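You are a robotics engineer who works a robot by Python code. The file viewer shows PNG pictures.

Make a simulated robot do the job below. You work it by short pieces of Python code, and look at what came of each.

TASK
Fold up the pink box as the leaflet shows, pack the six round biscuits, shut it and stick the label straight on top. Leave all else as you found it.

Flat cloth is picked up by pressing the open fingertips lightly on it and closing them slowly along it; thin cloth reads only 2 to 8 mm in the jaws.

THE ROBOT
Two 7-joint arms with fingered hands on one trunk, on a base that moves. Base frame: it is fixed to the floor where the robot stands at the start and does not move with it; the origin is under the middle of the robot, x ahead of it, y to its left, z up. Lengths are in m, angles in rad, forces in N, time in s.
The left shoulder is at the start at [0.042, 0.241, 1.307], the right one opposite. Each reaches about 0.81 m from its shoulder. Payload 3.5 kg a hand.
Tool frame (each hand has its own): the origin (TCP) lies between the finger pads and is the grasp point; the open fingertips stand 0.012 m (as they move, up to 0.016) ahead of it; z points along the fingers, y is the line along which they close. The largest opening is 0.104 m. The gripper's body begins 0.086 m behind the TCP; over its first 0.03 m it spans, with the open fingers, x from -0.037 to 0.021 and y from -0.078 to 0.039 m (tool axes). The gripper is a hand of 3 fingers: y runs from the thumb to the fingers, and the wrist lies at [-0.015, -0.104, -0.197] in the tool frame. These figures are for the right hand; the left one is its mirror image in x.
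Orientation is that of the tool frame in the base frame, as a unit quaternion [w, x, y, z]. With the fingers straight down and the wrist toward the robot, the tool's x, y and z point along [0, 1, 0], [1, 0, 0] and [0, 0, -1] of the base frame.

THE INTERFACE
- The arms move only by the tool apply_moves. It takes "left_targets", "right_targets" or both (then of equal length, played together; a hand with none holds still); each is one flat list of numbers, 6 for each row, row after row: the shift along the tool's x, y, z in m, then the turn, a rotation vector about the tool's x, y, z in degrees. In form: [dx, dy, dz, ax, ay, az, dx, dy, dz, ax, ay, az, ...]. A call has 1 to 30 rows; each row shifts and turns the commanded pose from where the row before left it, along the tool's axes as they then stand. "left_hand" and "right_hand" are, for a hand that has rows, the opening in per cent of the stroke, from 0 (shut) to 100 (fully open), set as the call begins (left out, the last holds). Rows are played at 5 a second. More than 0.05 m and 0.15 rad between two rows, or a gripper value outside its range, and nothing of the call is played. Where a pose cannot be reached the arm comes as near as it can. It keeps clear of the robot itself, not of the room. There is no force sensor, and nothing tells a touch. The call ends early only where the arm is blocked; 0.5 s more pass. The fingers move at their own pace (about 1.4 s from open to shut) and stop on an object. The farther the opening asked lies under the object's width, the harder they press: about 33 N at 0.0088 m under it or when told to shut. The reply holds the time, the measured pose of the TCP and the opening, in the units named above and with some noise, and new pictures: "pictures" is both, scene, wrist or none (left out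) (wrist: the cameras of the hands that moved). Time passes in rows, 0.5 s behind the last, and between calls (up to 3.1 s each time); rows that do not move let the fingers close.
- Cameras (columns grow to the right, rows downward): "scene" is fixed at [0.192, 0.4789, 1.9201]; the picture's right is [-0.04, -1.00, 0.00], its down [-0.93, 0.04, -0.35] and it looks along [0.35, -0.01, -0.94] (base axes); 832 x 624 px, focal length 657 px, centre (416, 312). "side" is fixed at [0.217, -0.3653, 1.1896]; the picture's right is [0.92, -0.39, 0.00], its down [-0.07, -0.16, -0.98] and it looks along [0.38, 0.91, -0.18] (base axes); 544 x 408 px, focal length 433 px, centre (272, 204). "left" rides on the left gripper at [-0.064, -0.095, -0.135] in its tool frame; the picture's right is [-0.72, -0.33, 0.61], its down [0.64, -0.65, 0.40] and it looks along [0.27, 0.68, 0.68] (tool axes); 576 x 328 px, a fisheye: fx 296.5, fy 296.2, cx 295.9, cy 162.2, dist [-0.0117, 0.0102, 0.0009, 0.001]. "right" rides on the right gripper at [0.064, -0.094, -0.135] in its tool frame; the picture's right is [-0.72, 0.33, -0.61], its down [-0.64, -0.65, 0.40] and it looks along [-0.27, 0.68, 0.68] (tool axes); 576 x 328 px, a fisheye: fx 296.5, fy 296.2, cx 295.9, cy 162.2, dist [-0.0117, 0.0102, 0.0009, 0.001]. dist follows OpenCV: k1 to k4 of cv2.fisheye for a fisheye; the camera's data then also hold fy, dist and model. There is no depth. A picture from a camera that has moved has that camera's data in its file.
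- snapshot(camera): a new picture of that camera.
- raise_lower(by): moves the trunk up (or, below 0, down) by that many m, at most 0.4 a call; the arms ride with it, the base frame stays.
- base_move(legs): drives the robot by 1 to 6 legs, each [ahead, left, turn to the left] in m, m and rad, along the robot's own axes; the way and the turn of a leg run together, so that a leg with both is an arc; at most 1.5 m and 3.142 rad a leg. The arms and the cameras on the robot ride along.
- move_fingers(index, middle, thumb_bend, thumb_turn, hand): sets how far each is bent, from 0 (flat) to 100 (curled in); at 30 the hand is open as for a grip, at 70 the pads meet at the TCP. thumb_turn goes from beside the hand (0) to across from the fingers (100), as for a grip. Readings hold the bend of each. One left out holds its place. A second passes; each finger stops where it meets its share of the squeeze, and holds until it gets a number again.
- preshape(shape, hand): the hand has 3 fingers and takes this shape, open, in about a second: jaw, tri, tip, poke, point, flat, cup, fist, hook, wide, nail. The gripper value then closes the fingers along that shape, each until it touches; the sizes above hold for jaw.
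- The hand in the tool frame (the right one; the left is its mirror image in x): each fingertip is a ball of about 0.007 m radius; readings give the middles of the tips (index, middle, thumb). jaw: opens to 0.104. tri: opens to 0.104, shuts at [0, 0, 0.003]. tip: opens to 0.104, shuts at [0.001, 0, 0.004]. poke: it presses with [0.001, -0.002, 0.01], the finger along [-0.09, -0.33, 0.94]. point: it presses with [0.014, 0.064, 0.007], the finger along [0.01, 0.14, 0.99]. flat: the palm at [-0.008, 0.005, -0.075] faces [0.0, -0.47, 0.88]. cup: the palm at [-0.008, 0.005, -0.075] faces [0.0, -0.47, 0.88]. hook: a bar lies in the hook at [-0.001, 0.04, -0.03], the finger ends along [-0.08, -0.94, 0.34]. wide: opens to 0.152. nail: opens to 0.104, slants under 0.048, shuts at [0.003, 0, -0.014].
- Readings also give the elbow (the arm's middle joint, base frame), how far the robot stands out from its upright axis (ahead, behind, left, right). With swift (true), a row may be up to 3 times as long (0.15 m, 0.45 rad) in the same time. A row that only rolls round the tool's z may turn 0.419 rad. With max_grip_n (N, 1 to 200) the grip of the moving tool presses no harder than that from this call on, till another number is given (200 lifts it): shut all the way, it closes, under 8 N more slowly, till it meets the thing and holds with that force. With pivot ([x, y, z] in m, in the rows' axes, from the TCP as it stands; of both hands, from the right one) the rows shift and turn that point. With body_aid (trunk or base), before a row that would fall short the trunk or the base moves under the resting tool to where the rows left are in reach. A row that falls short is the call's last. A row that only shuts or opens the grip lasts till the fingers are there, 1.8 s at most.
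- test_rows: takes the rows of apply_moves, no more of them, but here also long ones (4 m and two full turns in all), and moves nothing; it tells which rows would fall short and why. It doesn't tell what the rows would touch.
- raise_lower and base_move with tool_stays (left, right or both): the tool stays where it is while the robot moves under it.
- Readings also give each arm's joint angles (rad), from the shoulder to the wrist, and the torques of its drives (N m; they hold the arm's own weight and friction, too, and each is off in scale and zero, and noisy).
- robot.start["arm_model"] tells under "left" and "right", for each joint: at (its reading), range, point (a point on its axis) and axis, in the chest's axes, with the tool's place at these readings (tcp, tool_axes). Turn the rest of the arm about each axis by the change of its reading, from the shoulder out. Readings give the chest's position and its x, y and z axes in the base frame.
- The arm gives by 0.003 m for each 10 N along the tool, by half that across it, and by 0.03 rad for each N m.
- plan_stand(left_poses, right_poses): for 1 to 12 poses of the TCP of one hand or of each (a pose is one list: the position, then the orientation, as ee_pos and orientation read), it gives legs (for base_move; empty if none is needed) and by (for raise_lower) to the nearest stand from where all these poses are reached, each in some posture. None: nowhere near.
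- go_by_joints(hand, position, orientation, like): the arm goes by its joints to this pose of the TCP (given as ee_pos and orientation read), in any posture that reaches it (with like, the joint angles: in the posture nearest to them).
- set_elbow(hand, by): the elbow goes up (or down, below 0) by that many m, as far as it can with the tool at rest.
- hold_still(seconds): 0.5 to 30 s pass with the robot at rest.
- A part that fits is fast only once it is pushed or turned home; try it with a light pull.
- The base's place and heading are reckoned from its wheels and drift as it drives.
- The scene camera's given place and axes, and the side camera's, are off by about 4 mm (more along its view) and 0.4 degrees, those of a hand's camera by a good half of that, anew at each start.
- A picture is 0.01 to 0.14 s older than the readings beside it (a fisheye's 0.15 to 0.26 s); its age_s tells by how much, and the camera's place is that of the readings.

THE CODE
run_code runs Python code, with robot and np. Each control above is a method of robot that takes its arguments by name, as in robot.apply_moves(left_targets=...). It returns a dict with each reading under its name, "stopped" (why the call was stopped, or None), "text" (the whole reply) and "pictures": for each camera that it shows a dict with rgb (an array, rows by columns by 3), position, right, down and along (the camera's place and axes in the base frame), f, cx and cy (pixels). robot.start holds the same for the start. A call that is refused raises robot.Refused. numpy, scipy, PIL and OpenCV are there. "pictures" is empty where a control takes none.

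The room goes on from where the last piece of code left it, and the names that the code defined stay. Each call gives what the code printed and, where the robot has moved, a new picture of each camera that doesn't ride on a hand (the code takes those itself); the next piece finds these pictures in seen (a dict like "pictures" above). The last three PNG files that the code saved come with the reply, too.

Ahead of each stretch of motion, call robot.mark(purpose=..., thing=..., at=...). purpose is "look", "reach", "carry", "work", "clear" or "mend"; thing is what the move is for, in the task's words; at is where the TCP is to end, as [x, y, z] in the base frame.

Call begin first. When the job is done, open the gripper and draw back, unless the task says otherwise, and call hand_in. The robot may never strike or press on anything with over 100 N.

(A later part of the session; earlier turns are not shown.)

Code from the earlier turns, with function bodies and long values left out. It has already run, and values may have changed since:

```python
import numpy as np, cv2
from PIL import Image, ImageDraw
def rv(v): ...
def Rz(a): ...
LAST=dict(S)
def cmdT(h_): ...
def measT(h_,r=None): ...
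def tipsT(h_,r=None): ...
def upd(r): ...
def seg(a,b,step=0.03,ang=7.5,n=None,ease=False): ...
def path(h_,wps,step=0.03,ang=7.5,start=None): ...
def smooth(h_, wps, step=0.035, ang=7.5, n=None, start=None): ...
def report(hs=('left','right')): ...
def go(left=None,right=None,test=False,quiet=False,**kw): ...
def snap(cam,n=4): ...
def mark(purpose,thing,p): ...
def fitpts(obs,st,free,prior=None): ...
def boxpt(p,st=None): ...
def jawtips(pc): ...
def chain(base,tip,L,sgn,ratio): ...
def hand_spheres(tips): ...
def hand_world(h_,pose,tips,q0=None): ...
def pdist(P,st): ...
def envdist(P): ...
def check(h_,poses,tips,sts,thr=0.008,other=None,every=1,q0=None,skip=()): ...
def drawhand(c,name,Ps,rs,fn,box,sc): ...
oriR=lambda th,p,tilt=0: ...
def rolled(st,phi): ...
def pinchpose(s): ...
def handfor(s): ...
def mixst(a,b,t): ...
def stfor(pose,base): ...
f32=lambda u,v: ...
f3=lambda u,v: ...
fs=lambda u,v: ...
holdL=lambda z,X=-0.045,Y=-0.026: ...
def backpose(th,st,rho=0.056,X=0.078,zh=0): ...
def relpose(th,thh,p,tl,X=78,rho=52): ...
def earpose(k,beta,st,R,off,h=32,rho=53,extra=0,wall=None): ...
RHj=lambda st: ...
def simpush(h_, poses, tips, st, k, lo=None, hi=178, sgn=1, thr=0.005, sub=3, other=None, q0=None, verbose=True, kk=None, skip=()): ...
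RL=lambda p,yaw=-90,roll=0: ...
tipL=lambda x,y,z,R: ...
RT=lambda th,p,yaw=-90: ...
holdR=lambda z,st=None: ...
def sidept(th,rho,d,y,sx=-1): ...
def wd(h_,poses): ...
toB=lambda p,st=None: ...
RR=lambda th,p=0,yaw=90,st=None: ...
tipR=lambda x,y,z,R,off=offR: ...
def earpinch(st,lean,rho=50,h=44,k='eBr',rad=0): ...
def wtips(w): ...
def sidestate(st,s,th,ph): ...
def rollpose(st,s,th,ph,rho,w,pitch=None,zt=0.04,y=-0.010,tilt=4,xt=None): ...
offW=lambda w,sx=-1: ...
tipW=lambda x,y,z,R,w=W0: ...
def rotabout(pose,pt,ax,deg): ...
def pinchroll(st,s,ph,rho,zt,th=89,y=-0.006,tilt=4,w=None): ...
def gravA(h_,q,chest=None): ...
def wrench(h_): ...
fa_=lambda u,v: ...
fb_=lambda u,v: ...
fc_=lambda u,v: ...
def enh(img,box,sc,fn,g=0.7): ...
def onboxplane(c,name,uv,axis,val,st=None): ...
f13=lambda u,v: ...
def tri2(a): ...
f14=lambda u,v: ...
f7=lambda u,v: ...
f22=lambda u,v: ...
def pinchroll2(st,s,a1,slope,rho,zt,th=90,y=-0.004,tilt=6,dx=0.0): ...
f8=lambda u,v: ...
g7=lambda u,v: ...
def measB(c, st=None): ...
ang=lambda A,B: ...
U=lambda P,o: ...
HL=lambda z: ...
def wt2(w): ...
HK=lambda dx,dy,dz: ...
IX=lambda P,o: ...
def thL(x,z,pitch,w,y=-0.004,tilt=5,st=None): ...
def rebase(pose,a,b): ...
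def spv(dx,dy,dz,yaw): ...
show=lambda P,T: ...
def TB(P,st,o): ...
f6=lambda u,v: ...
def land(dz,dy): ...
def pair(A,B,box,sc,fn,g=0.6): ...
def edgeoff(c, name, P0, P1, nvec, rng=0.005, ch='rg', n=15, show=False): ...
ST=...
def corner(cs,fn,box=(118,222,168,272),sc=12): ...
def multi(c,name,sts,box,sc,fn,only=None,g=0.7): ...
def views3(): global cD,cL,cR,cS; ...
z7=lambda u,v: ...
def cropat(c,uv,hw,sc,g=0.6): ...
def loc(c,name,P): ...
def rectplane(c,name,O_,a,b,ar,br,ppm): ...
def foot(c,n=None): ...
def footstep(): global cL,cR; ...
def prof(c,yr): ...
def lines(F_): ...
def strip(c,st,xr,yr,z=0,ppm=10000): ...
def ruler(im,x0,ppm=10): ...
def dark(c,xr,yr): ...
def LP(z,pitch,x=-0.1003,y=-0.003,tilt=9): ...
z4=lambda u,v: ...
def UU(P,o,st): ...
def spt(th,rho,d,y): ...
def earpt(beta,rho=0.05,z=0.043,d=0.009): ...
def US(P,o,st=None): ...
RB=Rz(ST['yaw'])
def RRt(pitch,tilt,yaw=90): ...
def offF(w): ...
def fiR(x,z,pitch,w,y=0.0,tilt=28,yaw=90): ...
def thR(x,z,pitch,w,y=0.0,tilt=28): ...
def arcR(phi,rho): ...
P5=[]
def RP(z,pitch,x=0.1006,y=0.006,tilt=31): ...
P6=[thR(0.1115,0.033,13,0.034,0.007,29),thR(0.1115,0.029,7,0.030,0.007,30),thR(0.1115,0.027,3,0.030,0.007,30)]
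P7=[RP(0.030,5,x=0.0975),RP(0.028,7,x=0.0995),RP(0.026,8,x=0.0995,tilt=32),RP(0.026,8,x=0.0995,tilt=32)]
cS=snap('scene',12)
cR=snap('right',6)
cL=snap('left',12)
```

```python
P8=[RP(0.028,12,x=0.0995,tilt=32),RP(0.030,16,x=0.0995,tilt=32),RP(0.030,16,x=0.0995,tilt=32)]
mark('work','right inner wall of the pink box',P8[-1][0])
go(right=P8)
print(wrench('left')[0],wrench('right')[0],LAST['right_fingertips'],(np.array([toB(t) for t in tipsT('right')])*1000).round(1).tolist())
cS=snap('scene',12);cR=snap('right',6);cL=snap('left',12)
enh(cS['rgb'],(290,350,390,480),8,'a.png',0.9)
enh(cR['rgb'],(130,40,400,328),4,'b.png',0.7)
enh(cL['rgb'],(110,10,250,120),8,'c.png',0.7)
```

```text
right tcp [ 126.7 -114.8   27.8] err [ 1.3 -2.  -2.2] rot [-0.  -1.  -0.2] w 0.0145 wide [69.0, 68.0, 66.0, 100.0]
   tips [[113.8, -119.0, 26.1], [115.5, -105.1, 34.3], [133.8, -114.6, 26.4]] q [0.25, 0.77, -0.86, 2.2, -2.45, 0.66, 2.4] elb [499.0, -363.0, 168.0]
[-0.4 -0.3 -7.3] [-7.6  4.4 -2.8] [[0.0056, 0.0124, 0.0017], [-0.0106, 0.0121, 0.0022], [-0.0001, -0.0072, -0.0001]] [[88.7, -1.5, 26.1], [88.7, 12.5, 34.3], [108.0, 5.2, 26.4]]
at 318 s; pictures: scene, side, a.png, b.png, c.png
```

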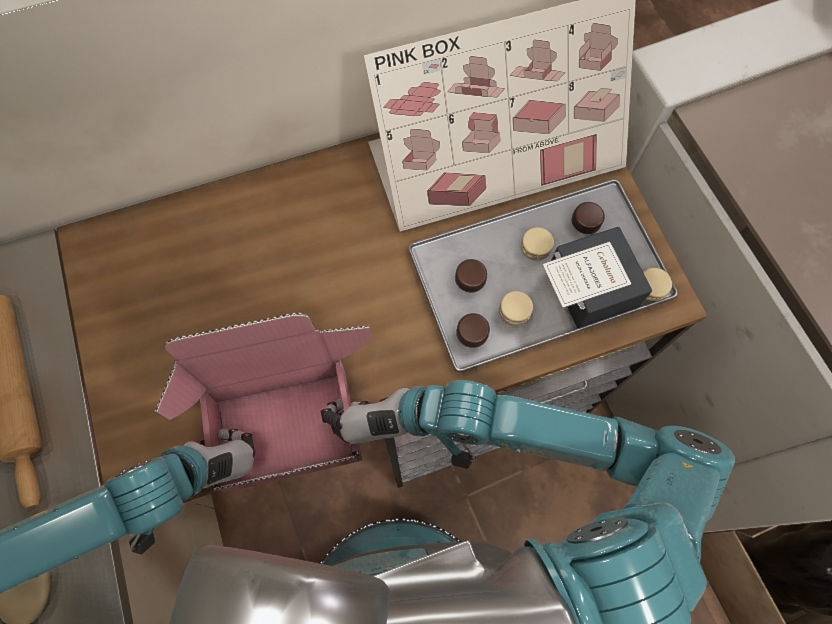

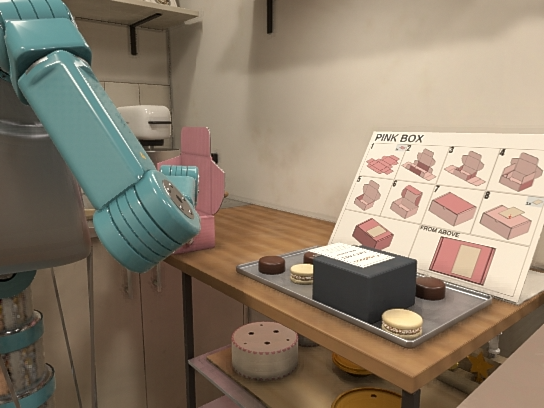

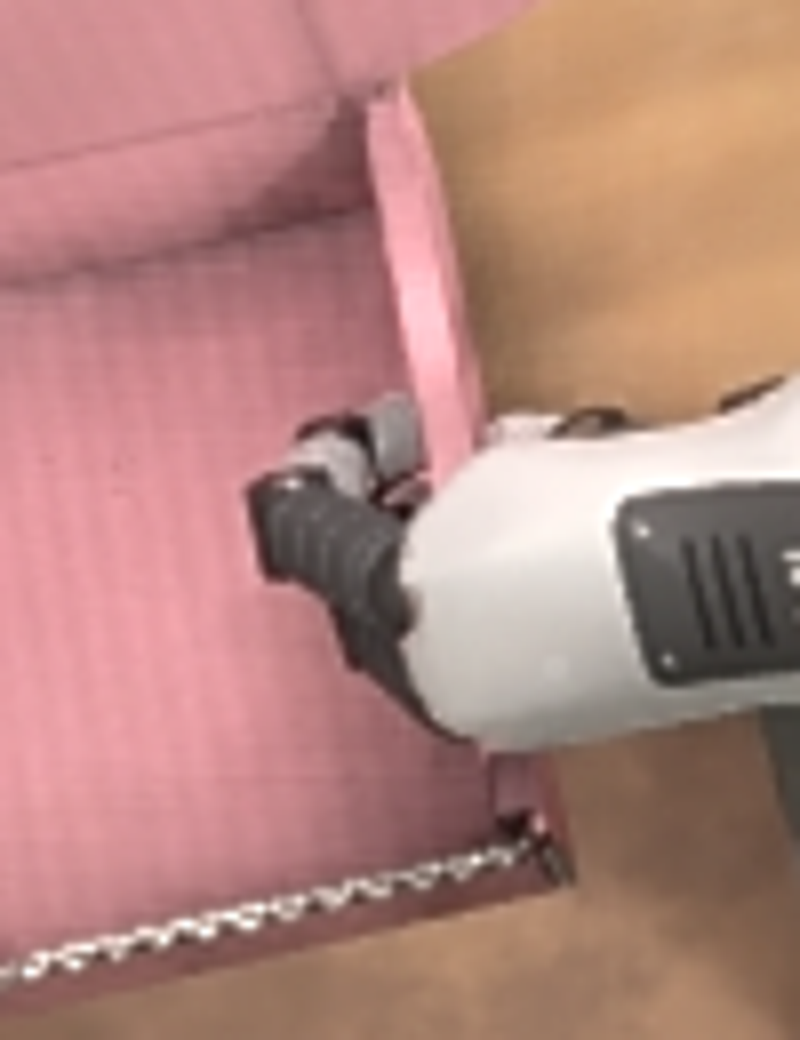

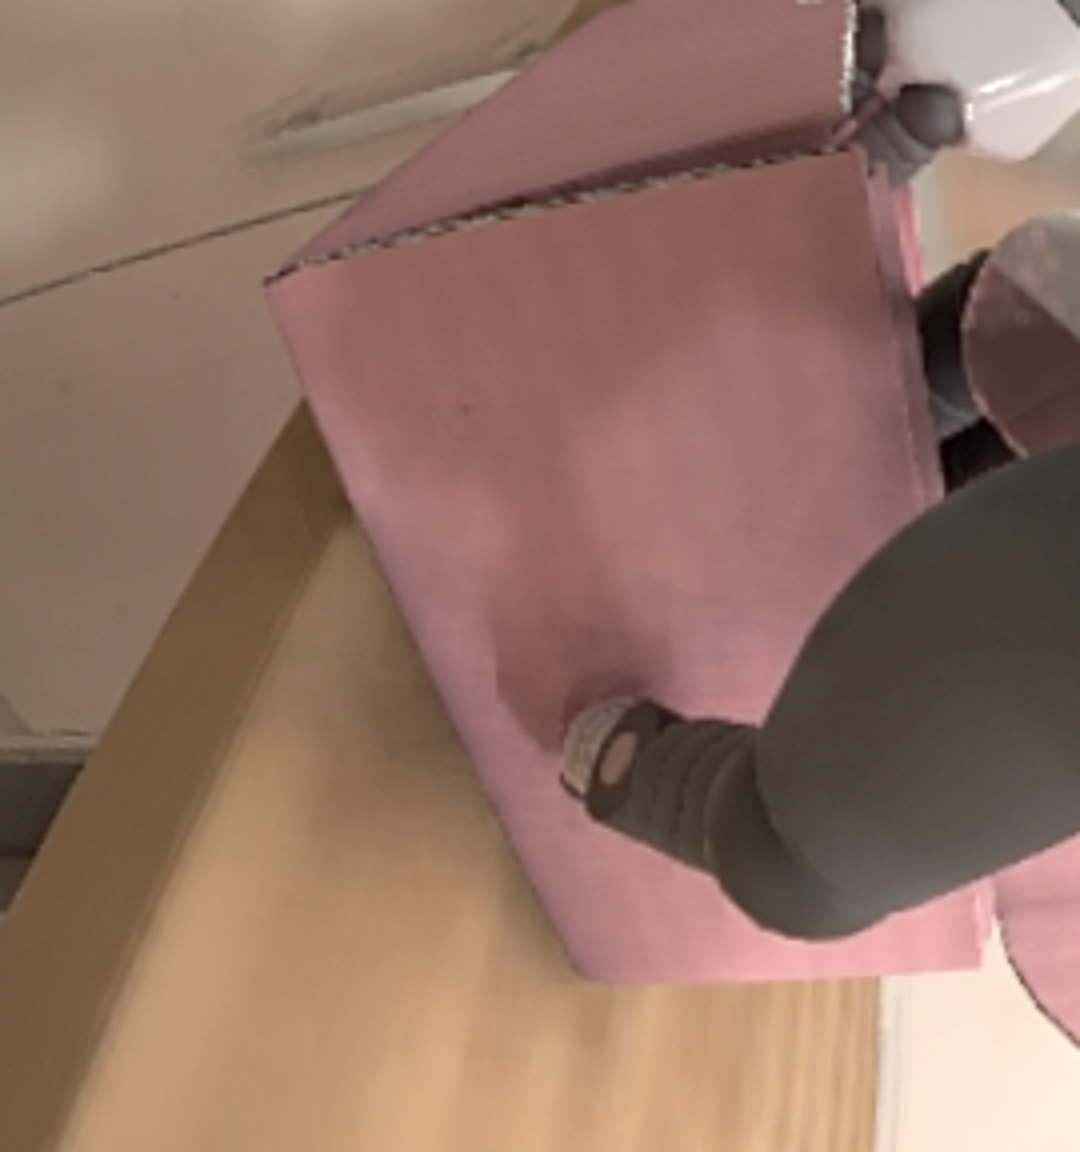

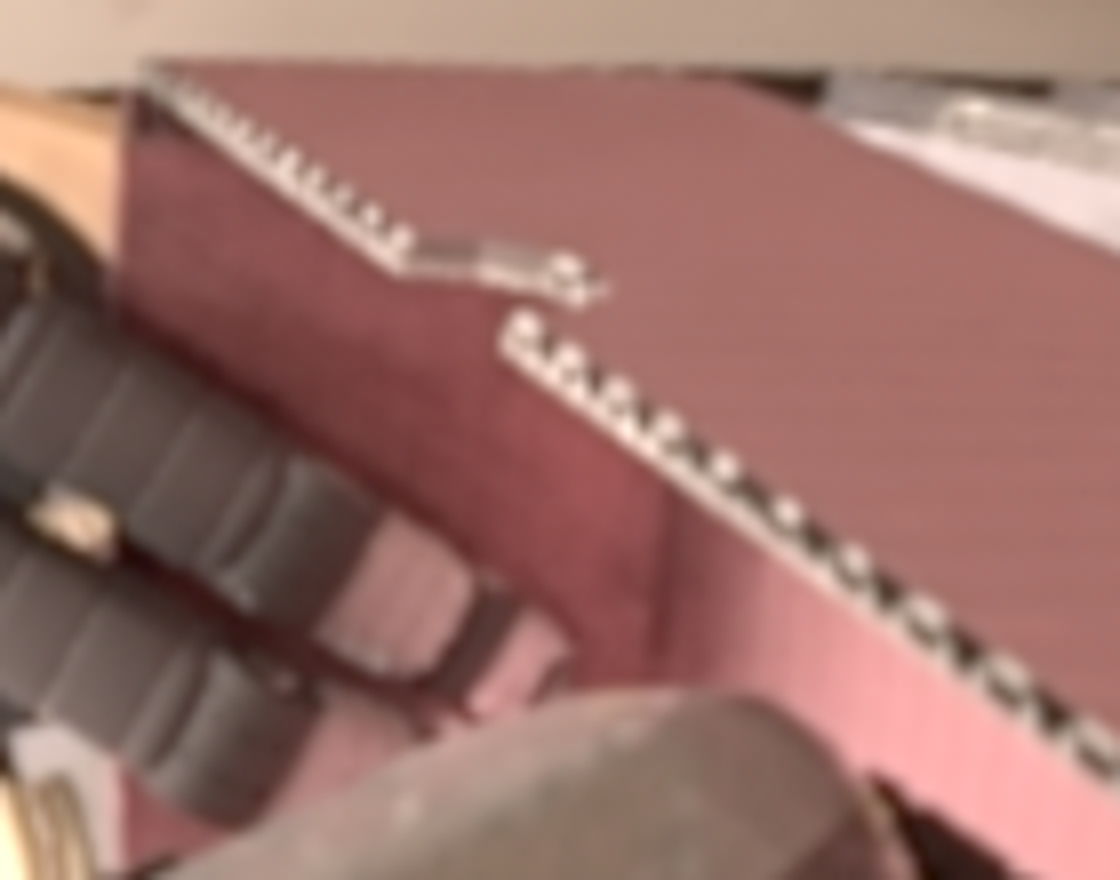

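```python
ST.update(x=24.2,Or=90,Rr=72,Ir=108,eBr=90,eFr=90)
STn=dict(ST,x=55.,y=-58.,yaw=0.)
pl,Rl=cmdT('left');pr,Rr_=cmdT('right')
a=(pl+[0.001,0.001,0.004],rv(RB[:,1]*np.radians(-5))@Rl);b=(pr+[0.001,-0.001,-0.001],Rr_)
ts=[0.0,0.12,0.35,0.62,0.86,1.0]
PL=[rebase(a,ST,mixst(ST,STn,t)) for t in ts];PR=[rebase(b,ST,mixst(ST,STn,t)) for t in ts]
r=go(left=PL,right=PR,test=True)
mark('carry','the pink box',PR[-1][0])
go(left=PL,right=PR)
ST=STn;RB=Rz(ST['yaw'])
print(wrench('left')[0],wrench('right')[0],(np.array([toB(t) for t in tipsT('right')])*1000).round(1).tolist())
cS=snap('scene',12);cR=snap('right',6);cL=snap('left',12)
enh(cS['rgb'],(140,250,470,480),4,'a.png',0.9)
enh(cR['rgb'],(130,40,400,328),4,'b.png',0.7)
enh(cL['rgb'],(60,0,300,160),5,'c.png',0.7)
```

```text
every row is in reach
left fingertips at the last pose, as now bent (base frame): [[0.413, 0.746, 0.932], [0.427, 0.749, 0.941], [0.414, 0.766, 0.942]]
right fingertips at the last pose, as now bent (base frame): [[0.47, 0.574, 0.939], [0.483, 0.578, 0.947], [0.481, 0.558, 0.938]]
left tcp [-44.3 -56.3  29.4] err [-1.2  2.8  0.4] rot [ 0.1 -0.4  0.3] w 0.0052 wide [69.0, 70.0, 67.0, 100.0]
   tips [[-36.7, -60.9, 20.9], [-36.5, -47.2, 30.2], [-54.2, -54.2, 30.7]] q [1.1, 0.75, -1.56, 2.11, 0.66, -1.01, -0.39] elb [-362.0, -218.0, 271.0]
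right tcp [156.4 -53.   28.5] err [-0.9 -0.4 -0.5] rot [ 0.  -0.4 -0.4] w 0.0138 wide [69.0, 68.0, 66.0, 100.0]
   tips [[145.3, -59.1, 25.4], [144.5, -45.6, 35.1], [162.8, -52.8, 27.4]] q [0.54, 0.85, -0.98, 1.96, -1.83, 0.55, 1.94] elb [518.0, -311.0, 206.0]
[ 2.2  0.1 -3.3] [-3.2  0.8 -0.4] [[90.3, -1.1, 25.4], [89.5, 12.4, 35.1], [107.8, 5.2, 27.4]]
at 320 s; pictures: scene, side, a.png, b.png, c.png
```

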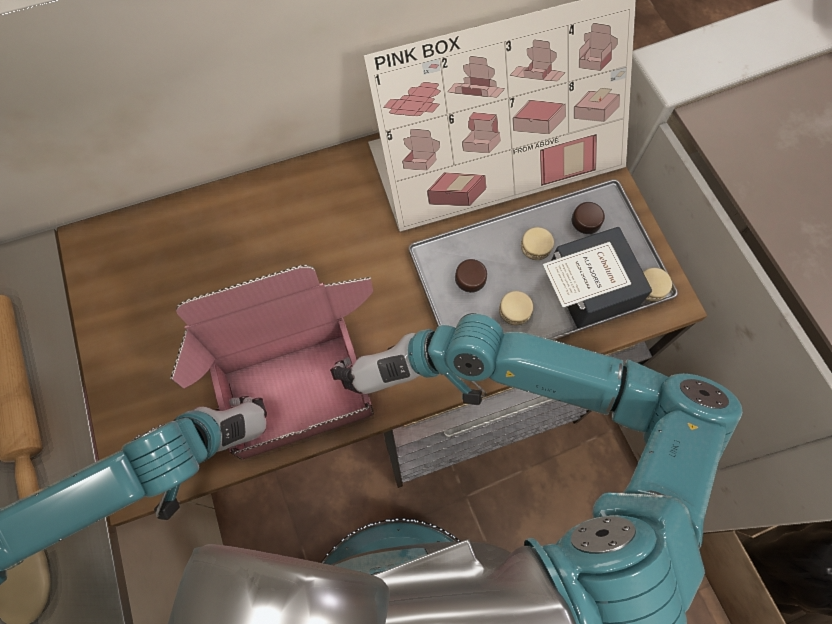

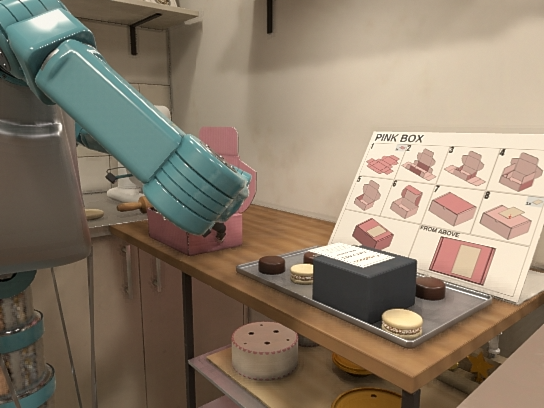

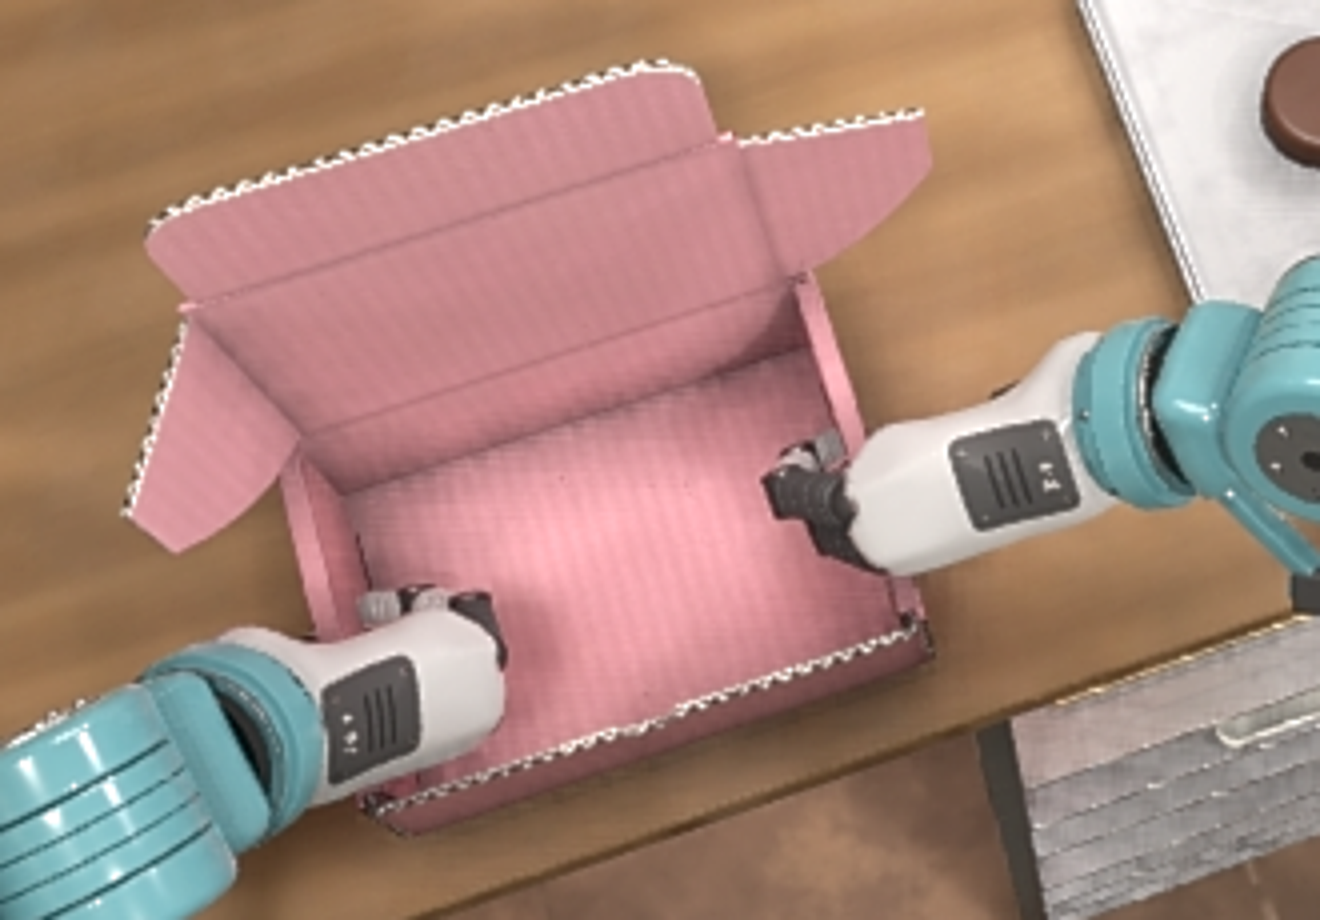

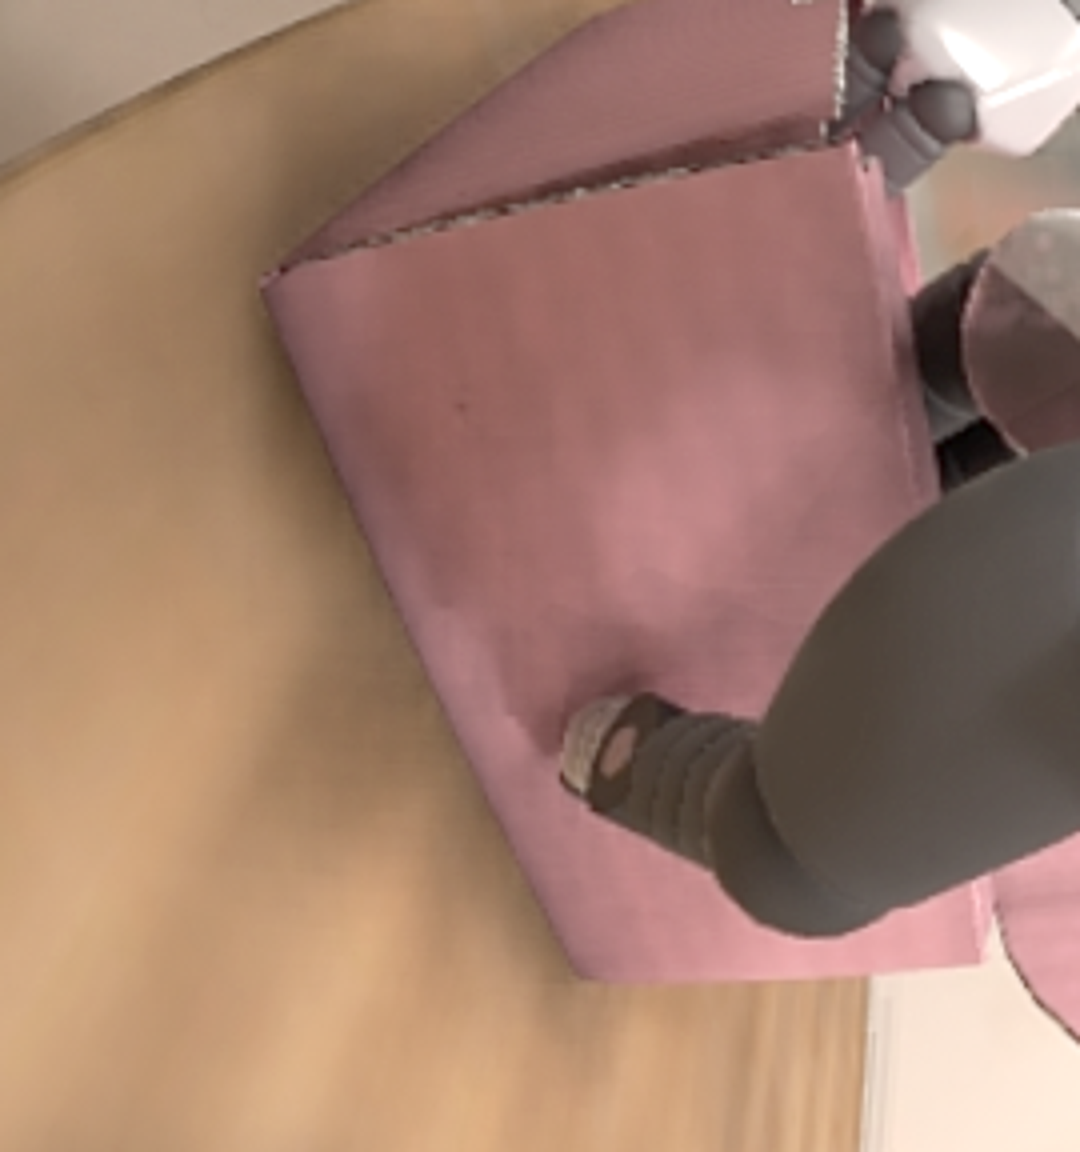

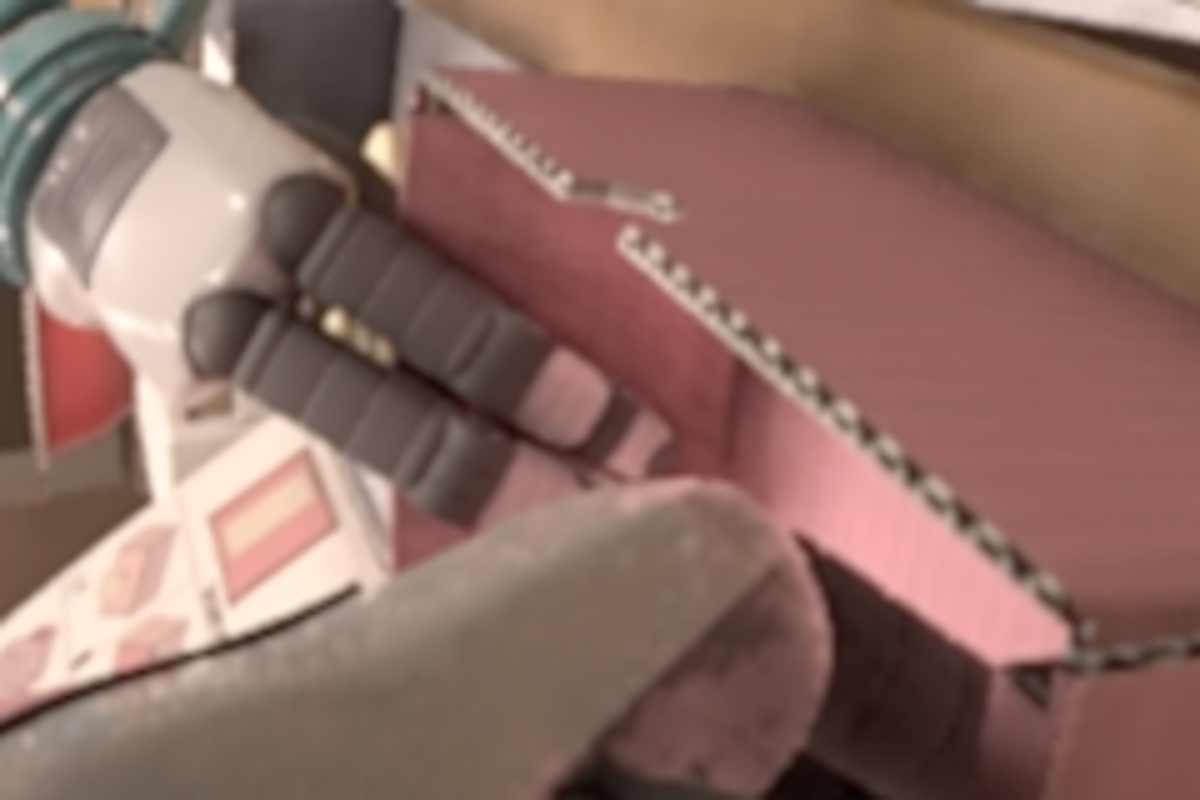

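```python
import inspect, time
report()
views3()
print(ST)
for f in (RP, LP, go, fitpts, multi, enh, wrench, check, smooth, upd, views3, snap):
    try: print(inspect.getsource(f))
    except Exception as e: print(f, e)
```

```text
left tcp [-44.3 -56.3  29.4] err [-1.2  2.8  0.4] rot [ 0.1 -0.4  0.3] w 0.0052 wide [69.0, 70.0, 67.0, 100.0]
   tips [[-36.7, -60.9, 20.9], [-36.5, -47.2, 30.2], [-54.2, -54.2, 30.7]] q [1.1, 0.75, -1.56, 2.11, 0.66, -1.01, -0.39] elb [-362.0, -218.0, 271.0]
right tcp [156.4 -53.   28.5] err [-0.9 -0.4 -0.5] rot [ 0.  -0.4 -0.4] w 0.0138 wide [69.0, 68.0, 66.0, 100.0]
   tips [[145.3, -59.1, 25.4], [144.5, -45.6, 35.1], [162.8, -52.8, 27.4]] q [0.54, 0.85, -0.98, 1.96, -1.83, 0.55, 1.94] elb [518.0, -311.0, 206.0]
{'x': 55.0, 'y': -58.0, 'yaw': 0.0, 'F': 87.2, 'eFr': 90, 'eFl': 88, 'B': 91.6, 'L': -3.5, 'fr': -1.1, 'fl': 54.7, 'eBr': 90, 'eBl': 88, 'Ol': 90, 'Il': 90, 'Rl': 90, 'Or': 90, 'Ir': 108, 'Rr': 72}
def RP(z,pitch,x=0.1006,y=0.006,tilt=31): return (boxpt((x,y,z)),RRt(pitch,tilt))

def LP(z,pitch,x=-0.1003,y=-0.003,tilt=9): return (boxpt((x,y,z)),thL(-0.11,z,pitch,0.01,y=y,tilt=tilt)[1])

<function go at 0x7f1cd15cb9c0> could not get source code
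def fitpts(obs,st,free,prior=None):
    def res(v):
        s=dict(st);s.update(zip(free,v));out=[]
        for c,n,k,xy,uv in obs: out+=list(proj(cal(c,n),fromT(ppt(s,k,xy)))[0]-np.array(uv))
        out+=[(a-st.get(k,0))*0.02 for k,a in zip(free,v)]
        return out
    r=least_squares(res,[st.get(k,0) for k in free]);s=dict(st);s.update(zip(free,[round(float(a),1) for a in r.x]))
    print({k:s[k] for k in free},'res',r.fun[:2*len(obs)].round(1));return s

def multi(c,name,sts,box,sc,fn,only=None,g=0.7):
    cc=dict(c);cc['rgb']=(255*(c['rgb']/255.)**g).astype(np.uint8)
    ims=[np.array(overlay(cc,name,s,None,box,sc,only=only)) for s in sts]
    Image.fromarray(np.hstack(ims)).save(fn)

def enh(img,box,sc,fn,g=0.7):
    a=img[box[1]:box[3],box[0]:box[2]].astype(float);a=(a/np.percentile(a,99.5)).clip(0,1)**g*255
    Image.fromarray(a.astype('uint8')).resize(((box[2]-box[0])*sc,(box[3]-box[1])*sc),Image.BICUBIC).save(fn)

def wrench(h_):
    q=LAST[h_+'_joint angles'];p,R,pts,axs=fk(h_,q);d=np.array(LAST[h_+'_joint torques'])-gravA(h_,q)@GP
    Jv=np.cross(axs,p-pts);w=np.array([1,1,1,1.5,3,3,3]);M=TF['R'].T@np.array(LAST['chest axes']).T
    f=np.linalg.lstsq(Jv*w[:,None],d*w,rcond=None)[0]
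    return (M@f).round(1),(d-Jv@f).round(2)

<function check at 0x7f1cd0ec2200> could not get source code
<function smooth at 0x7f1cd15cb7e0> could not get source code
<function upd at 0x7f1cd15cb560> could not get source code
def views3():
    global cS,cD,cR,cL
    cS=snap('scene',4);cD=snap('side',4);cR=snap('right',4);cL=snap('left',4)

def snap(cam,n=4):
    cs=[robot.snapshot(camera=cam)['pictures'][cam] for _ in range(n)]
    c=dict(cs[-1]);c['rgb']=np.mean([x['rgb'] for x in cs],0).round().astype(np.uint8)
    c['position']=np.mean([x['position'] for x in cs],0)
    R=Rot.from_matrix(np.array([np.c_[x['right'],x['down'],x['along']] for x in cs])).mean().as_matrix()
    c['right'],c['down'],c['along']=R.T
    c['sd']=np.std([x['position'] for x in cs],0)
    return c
at 320 s; pictures: none, as the robot has not moved
```

```python
Image.fromarray(cS['rgb']).save('s.png')
multi(cS,'scene',[None,ST],(140,250,400,470),3,'a.png')
Image.fromarray(np.vstack([cR['rgb'],cL['rgb']])).resize((1152,1312),Image.BICUBIC).save('b.png')
print(wrench('left'),wrench('right'))
```

```text
(array([ 2.2,  0.1, -3.3]), array([-0.12, -0.48,  0.01,  0.06, -0.03, -0.13, -0.26])) (array([-3.2,  0.8, -0.4]), array([ 0.47, -0.  , -0.26, -0.1 ,  0.11,  0.05, -0.14]))
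at 320 s; pictures: s.png, a.png, b.png
```

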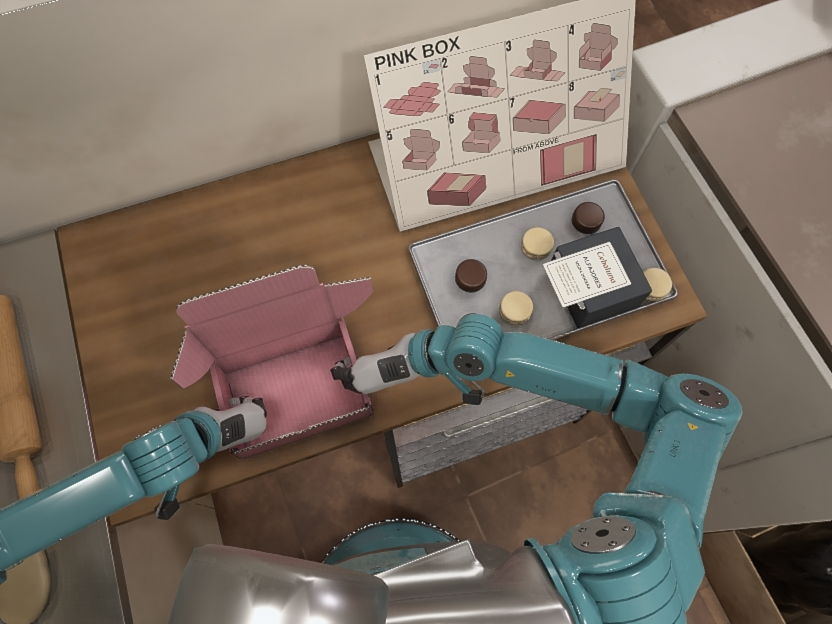

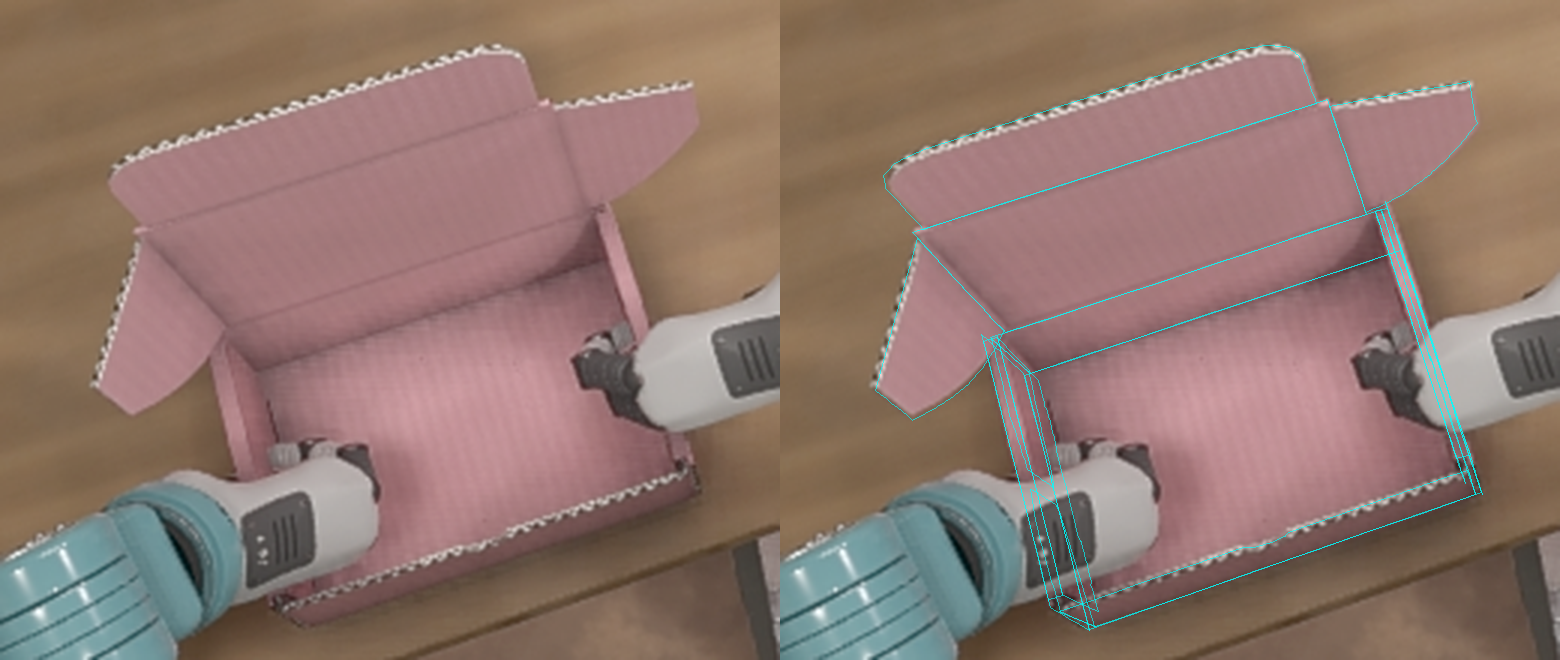

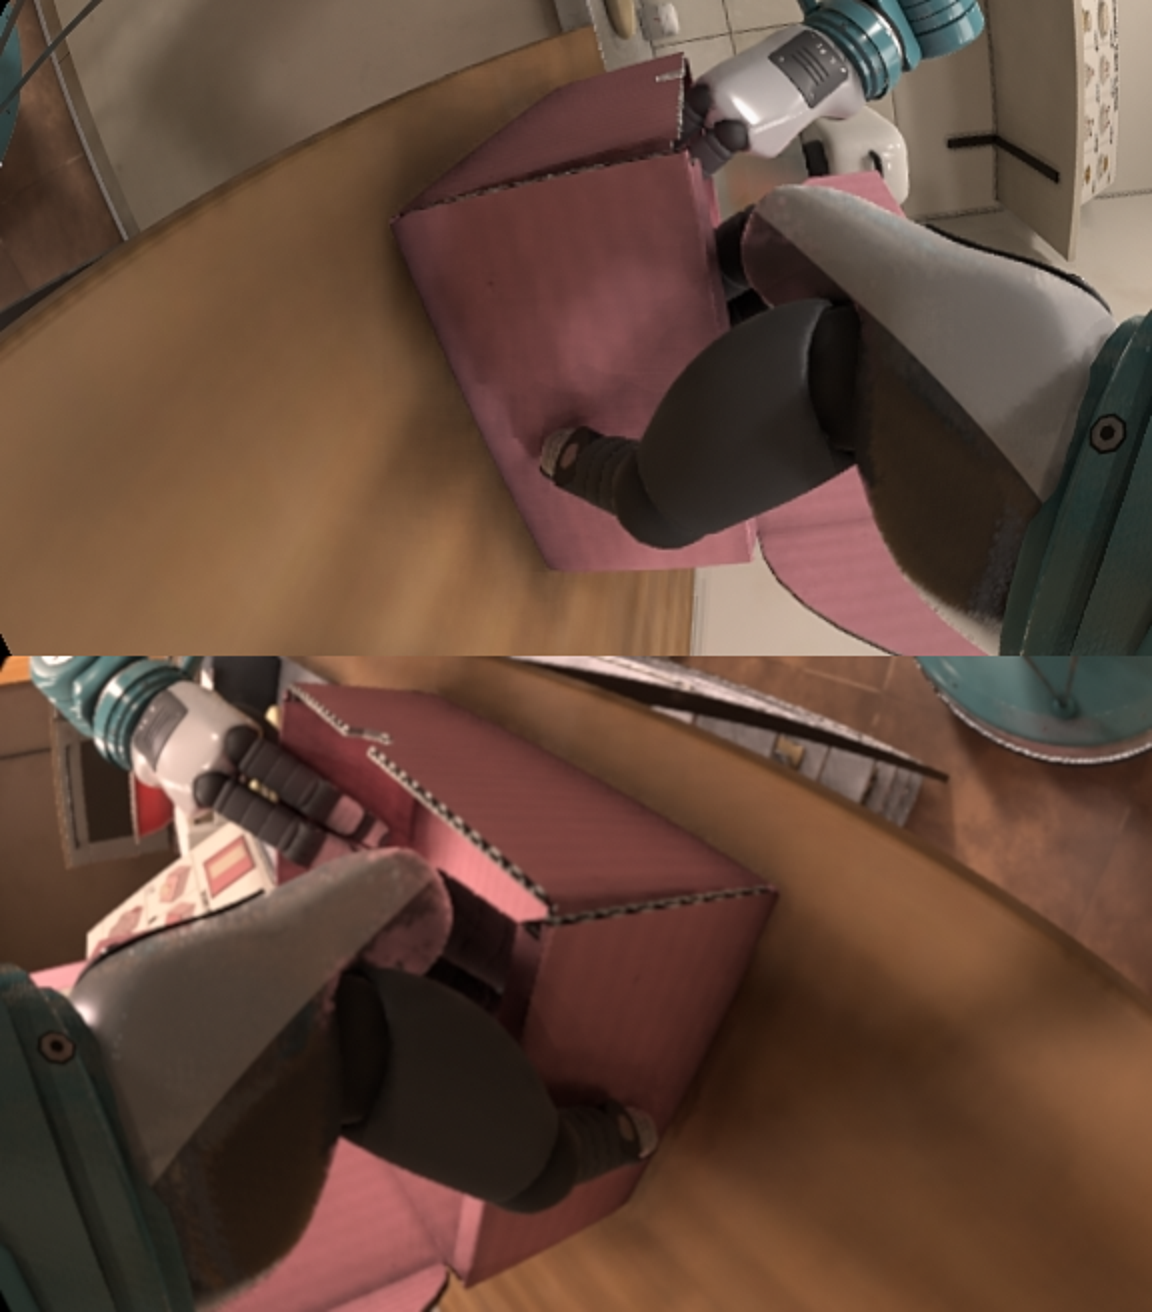

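```python
RB=Rz(0)
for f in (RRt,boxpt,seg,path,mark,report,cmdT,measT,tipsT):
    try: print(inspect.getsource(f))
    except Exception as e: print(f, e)
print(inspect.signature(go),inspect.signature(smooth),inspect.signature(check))
p,R=RP(0.015,10,x=0.1015,y=0.006,tilt=34.5)
print(p, toB(p+R@np.array([-0.008,0.005,-0.075])) if True else None)
p,R=cmdT('right'); print(p, toB(p+R@np.array([-0.008,0.005,-0.075])))
```

```text
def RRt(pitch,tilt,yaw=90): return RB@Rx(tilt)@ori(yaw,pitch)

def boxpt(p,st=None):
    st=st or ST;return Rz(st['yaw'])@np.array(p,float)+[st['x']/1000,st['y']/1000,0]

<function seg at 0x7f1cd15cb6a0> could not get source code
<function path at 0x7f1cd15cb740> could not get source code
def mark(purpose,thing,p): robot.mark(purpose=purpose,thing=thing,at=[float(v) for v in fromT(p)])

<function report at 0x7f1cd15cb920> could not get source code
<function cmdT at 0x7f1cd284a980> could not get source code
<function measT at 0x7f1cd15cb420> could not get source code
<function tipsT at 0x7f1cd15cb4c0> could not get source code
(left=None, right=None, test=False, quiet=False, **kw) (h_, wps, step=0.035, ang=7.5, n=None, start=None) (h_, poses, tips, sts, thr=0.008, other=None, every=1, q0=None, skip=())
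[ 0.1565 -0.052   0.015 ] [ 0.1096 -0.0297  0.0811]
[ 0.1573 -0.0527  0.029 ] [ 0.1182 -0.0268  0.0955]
at 320 s; pictures: none, as the robot has not moved
```

```python
g1=RP(0.015,10,x=0.1015,y=0.006,tilt=34.5)
mark('work','pink box: press right inner wall tabs into the slots',RP(0.012,10,x=0.1015,y=0.006,tilt=34.5)[0])
c0=cmdT('right')
rows=smooth('right',[g1],step=0.005,ang=2.5)
print(len(rows))
go(right=rows,right_hand=0,max_grip_n=14)
print(wrench('left')[0],wrench('right')[0])
views3()
Image.fromarray(np.vstack([cR['rgb'],cL['rgb']])).resize((1152,1312),Image.BICUBIC).save('b.png')
enh(cS['rgb'],(290,290,400,430),6,'a.png')
```

```text
3
right tcp [155.3 -52.7  21.5] err [-1.2 -0.7  6.5] rot [ 0.6  0.3 -0.1] w 0.0166 wide [69.0, 68.0, 65.0, 100.0]
   tips [[143.5, -56.9, 18.1], [143.5, -44.4, 28.1], [163.6, -50.4, 21.6]] q [0.5, 0.82, -0.98, 2.01, -2.15, 0.58, 2.17] elb [511.0, -316.0, 198.0]
[ 1.9 -1.8 -2.3] [ -7.    4.4 -16.3]
at 321 s; pictures: scene, side, b.png, a.png
```

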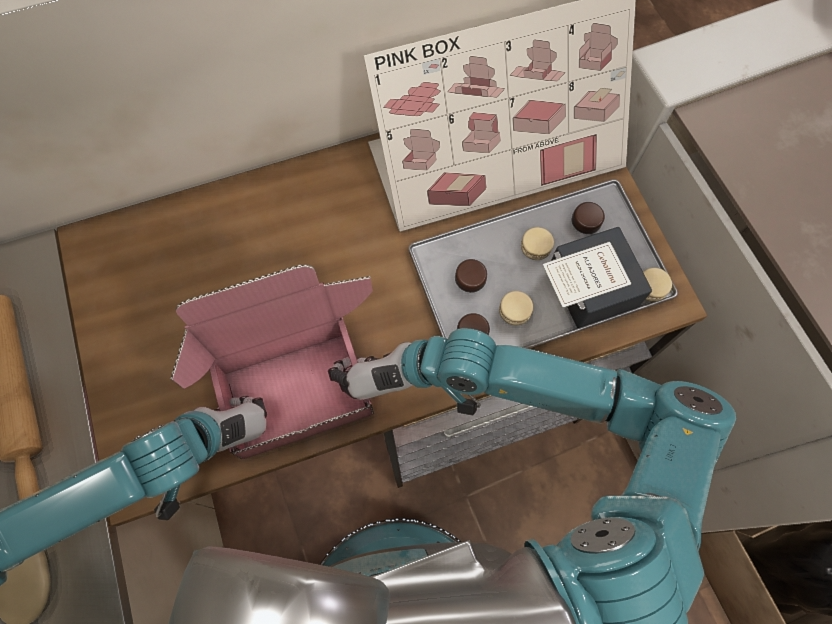

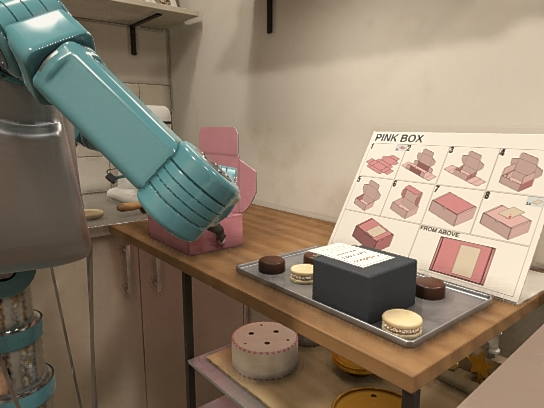

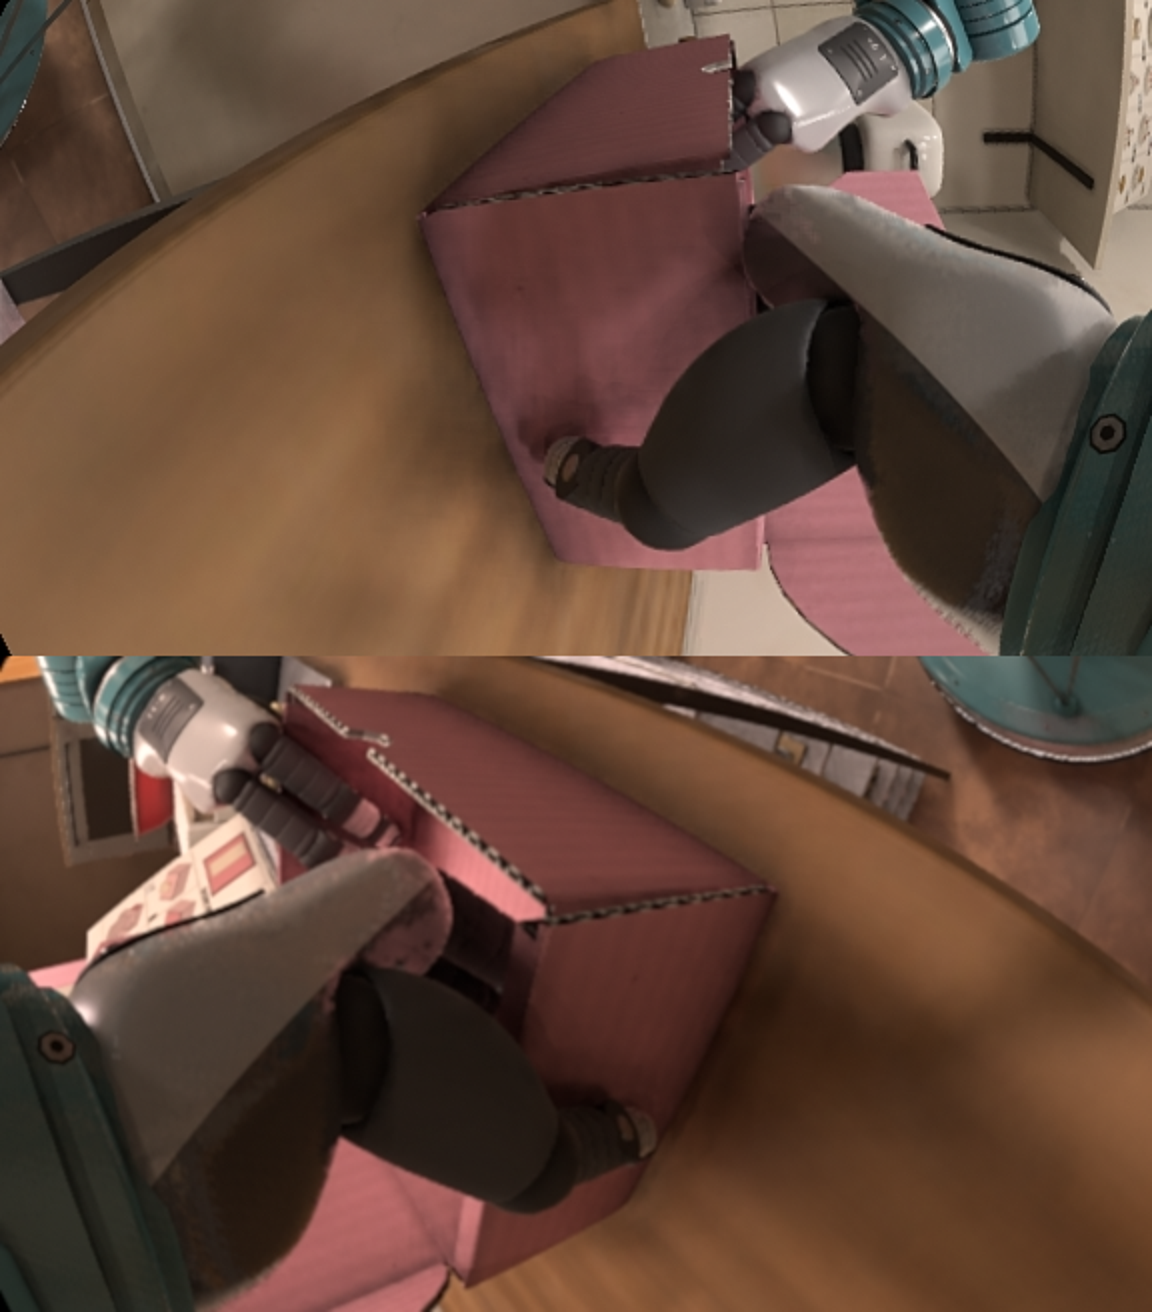

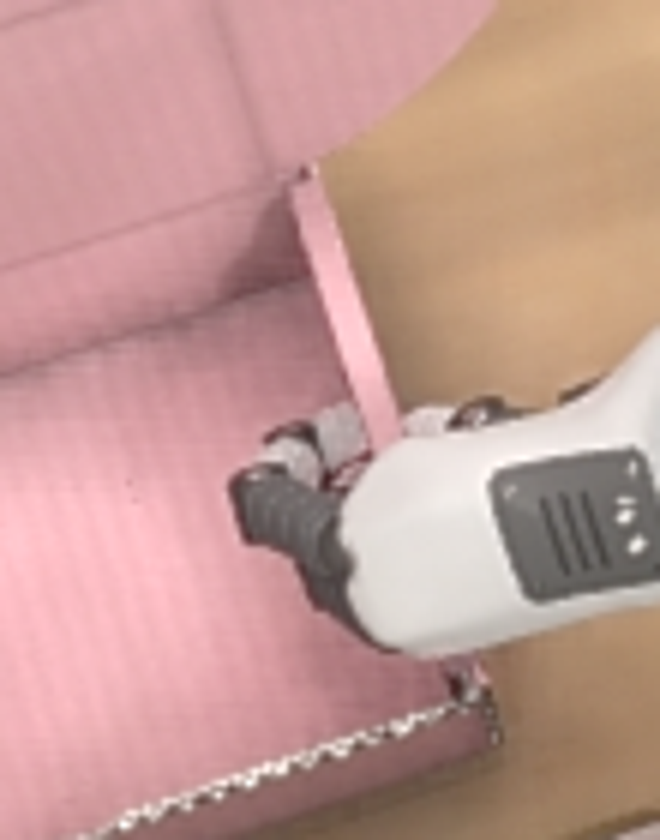

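```python
cR1=cR;cL1=cL;cS1=cS
g2=RP(0.006,9,x=0.1025,y=0.006,tilt=34.5)
go(right=smooth('right',[g2],step=0.004,ang=2.5))
print(wrench('left')[0],wrench('right')[0])
views3()
def cmp(imgs,box,sc,fn,g=0.7):
    o=[]
    for im in imgs:
        a=im[box[1]:box[3],box[0]:box[2]].astype(float);a=(a/np.percentile(a,99.5)).clip(0,1)**g*255
        o.append(np.array(Image.fromarray(a.astype('uint8')).resize(((box[2]-box[0])*sc,(box[3]-box[1])*sc),Image.BICUBIC)))
    Image.fromarray(np.hstack(o)).save(fn)
cmp([cR1['rgb'],cR['rgb']],(300,40,440,310),4,'b.png')
cmp([cS1['rgb'],cS['rgb']],(310,300,390,430),7,'a.png')
cmp([cL1['rgb'],cL['rgb']],(100,0,260,140),5,'c.png')
```

```text
right tcp [157.  -50.9  17. ] err [-0.5  1.1 11. ] rot [ 0.2  0.6 -0.1] w 0.0164 wide [70.0, 68.0, 65.0, 100.0]
   tips [[146.0, -56.9, 14.0], [145.2, -42.4, 23.5], [164.2, -48.2, 16.8]] q [0.49, 0.81, -0.97, 2.0, -2.17, 0.59, 2.18] elb [510.0, -316.0, 197.0]
[ 2.1 -1.6 -2.4] [ -7.8   5.6 -26.9]
at 322 s; pictures: scene, side, b.png, a.png, c.png
```

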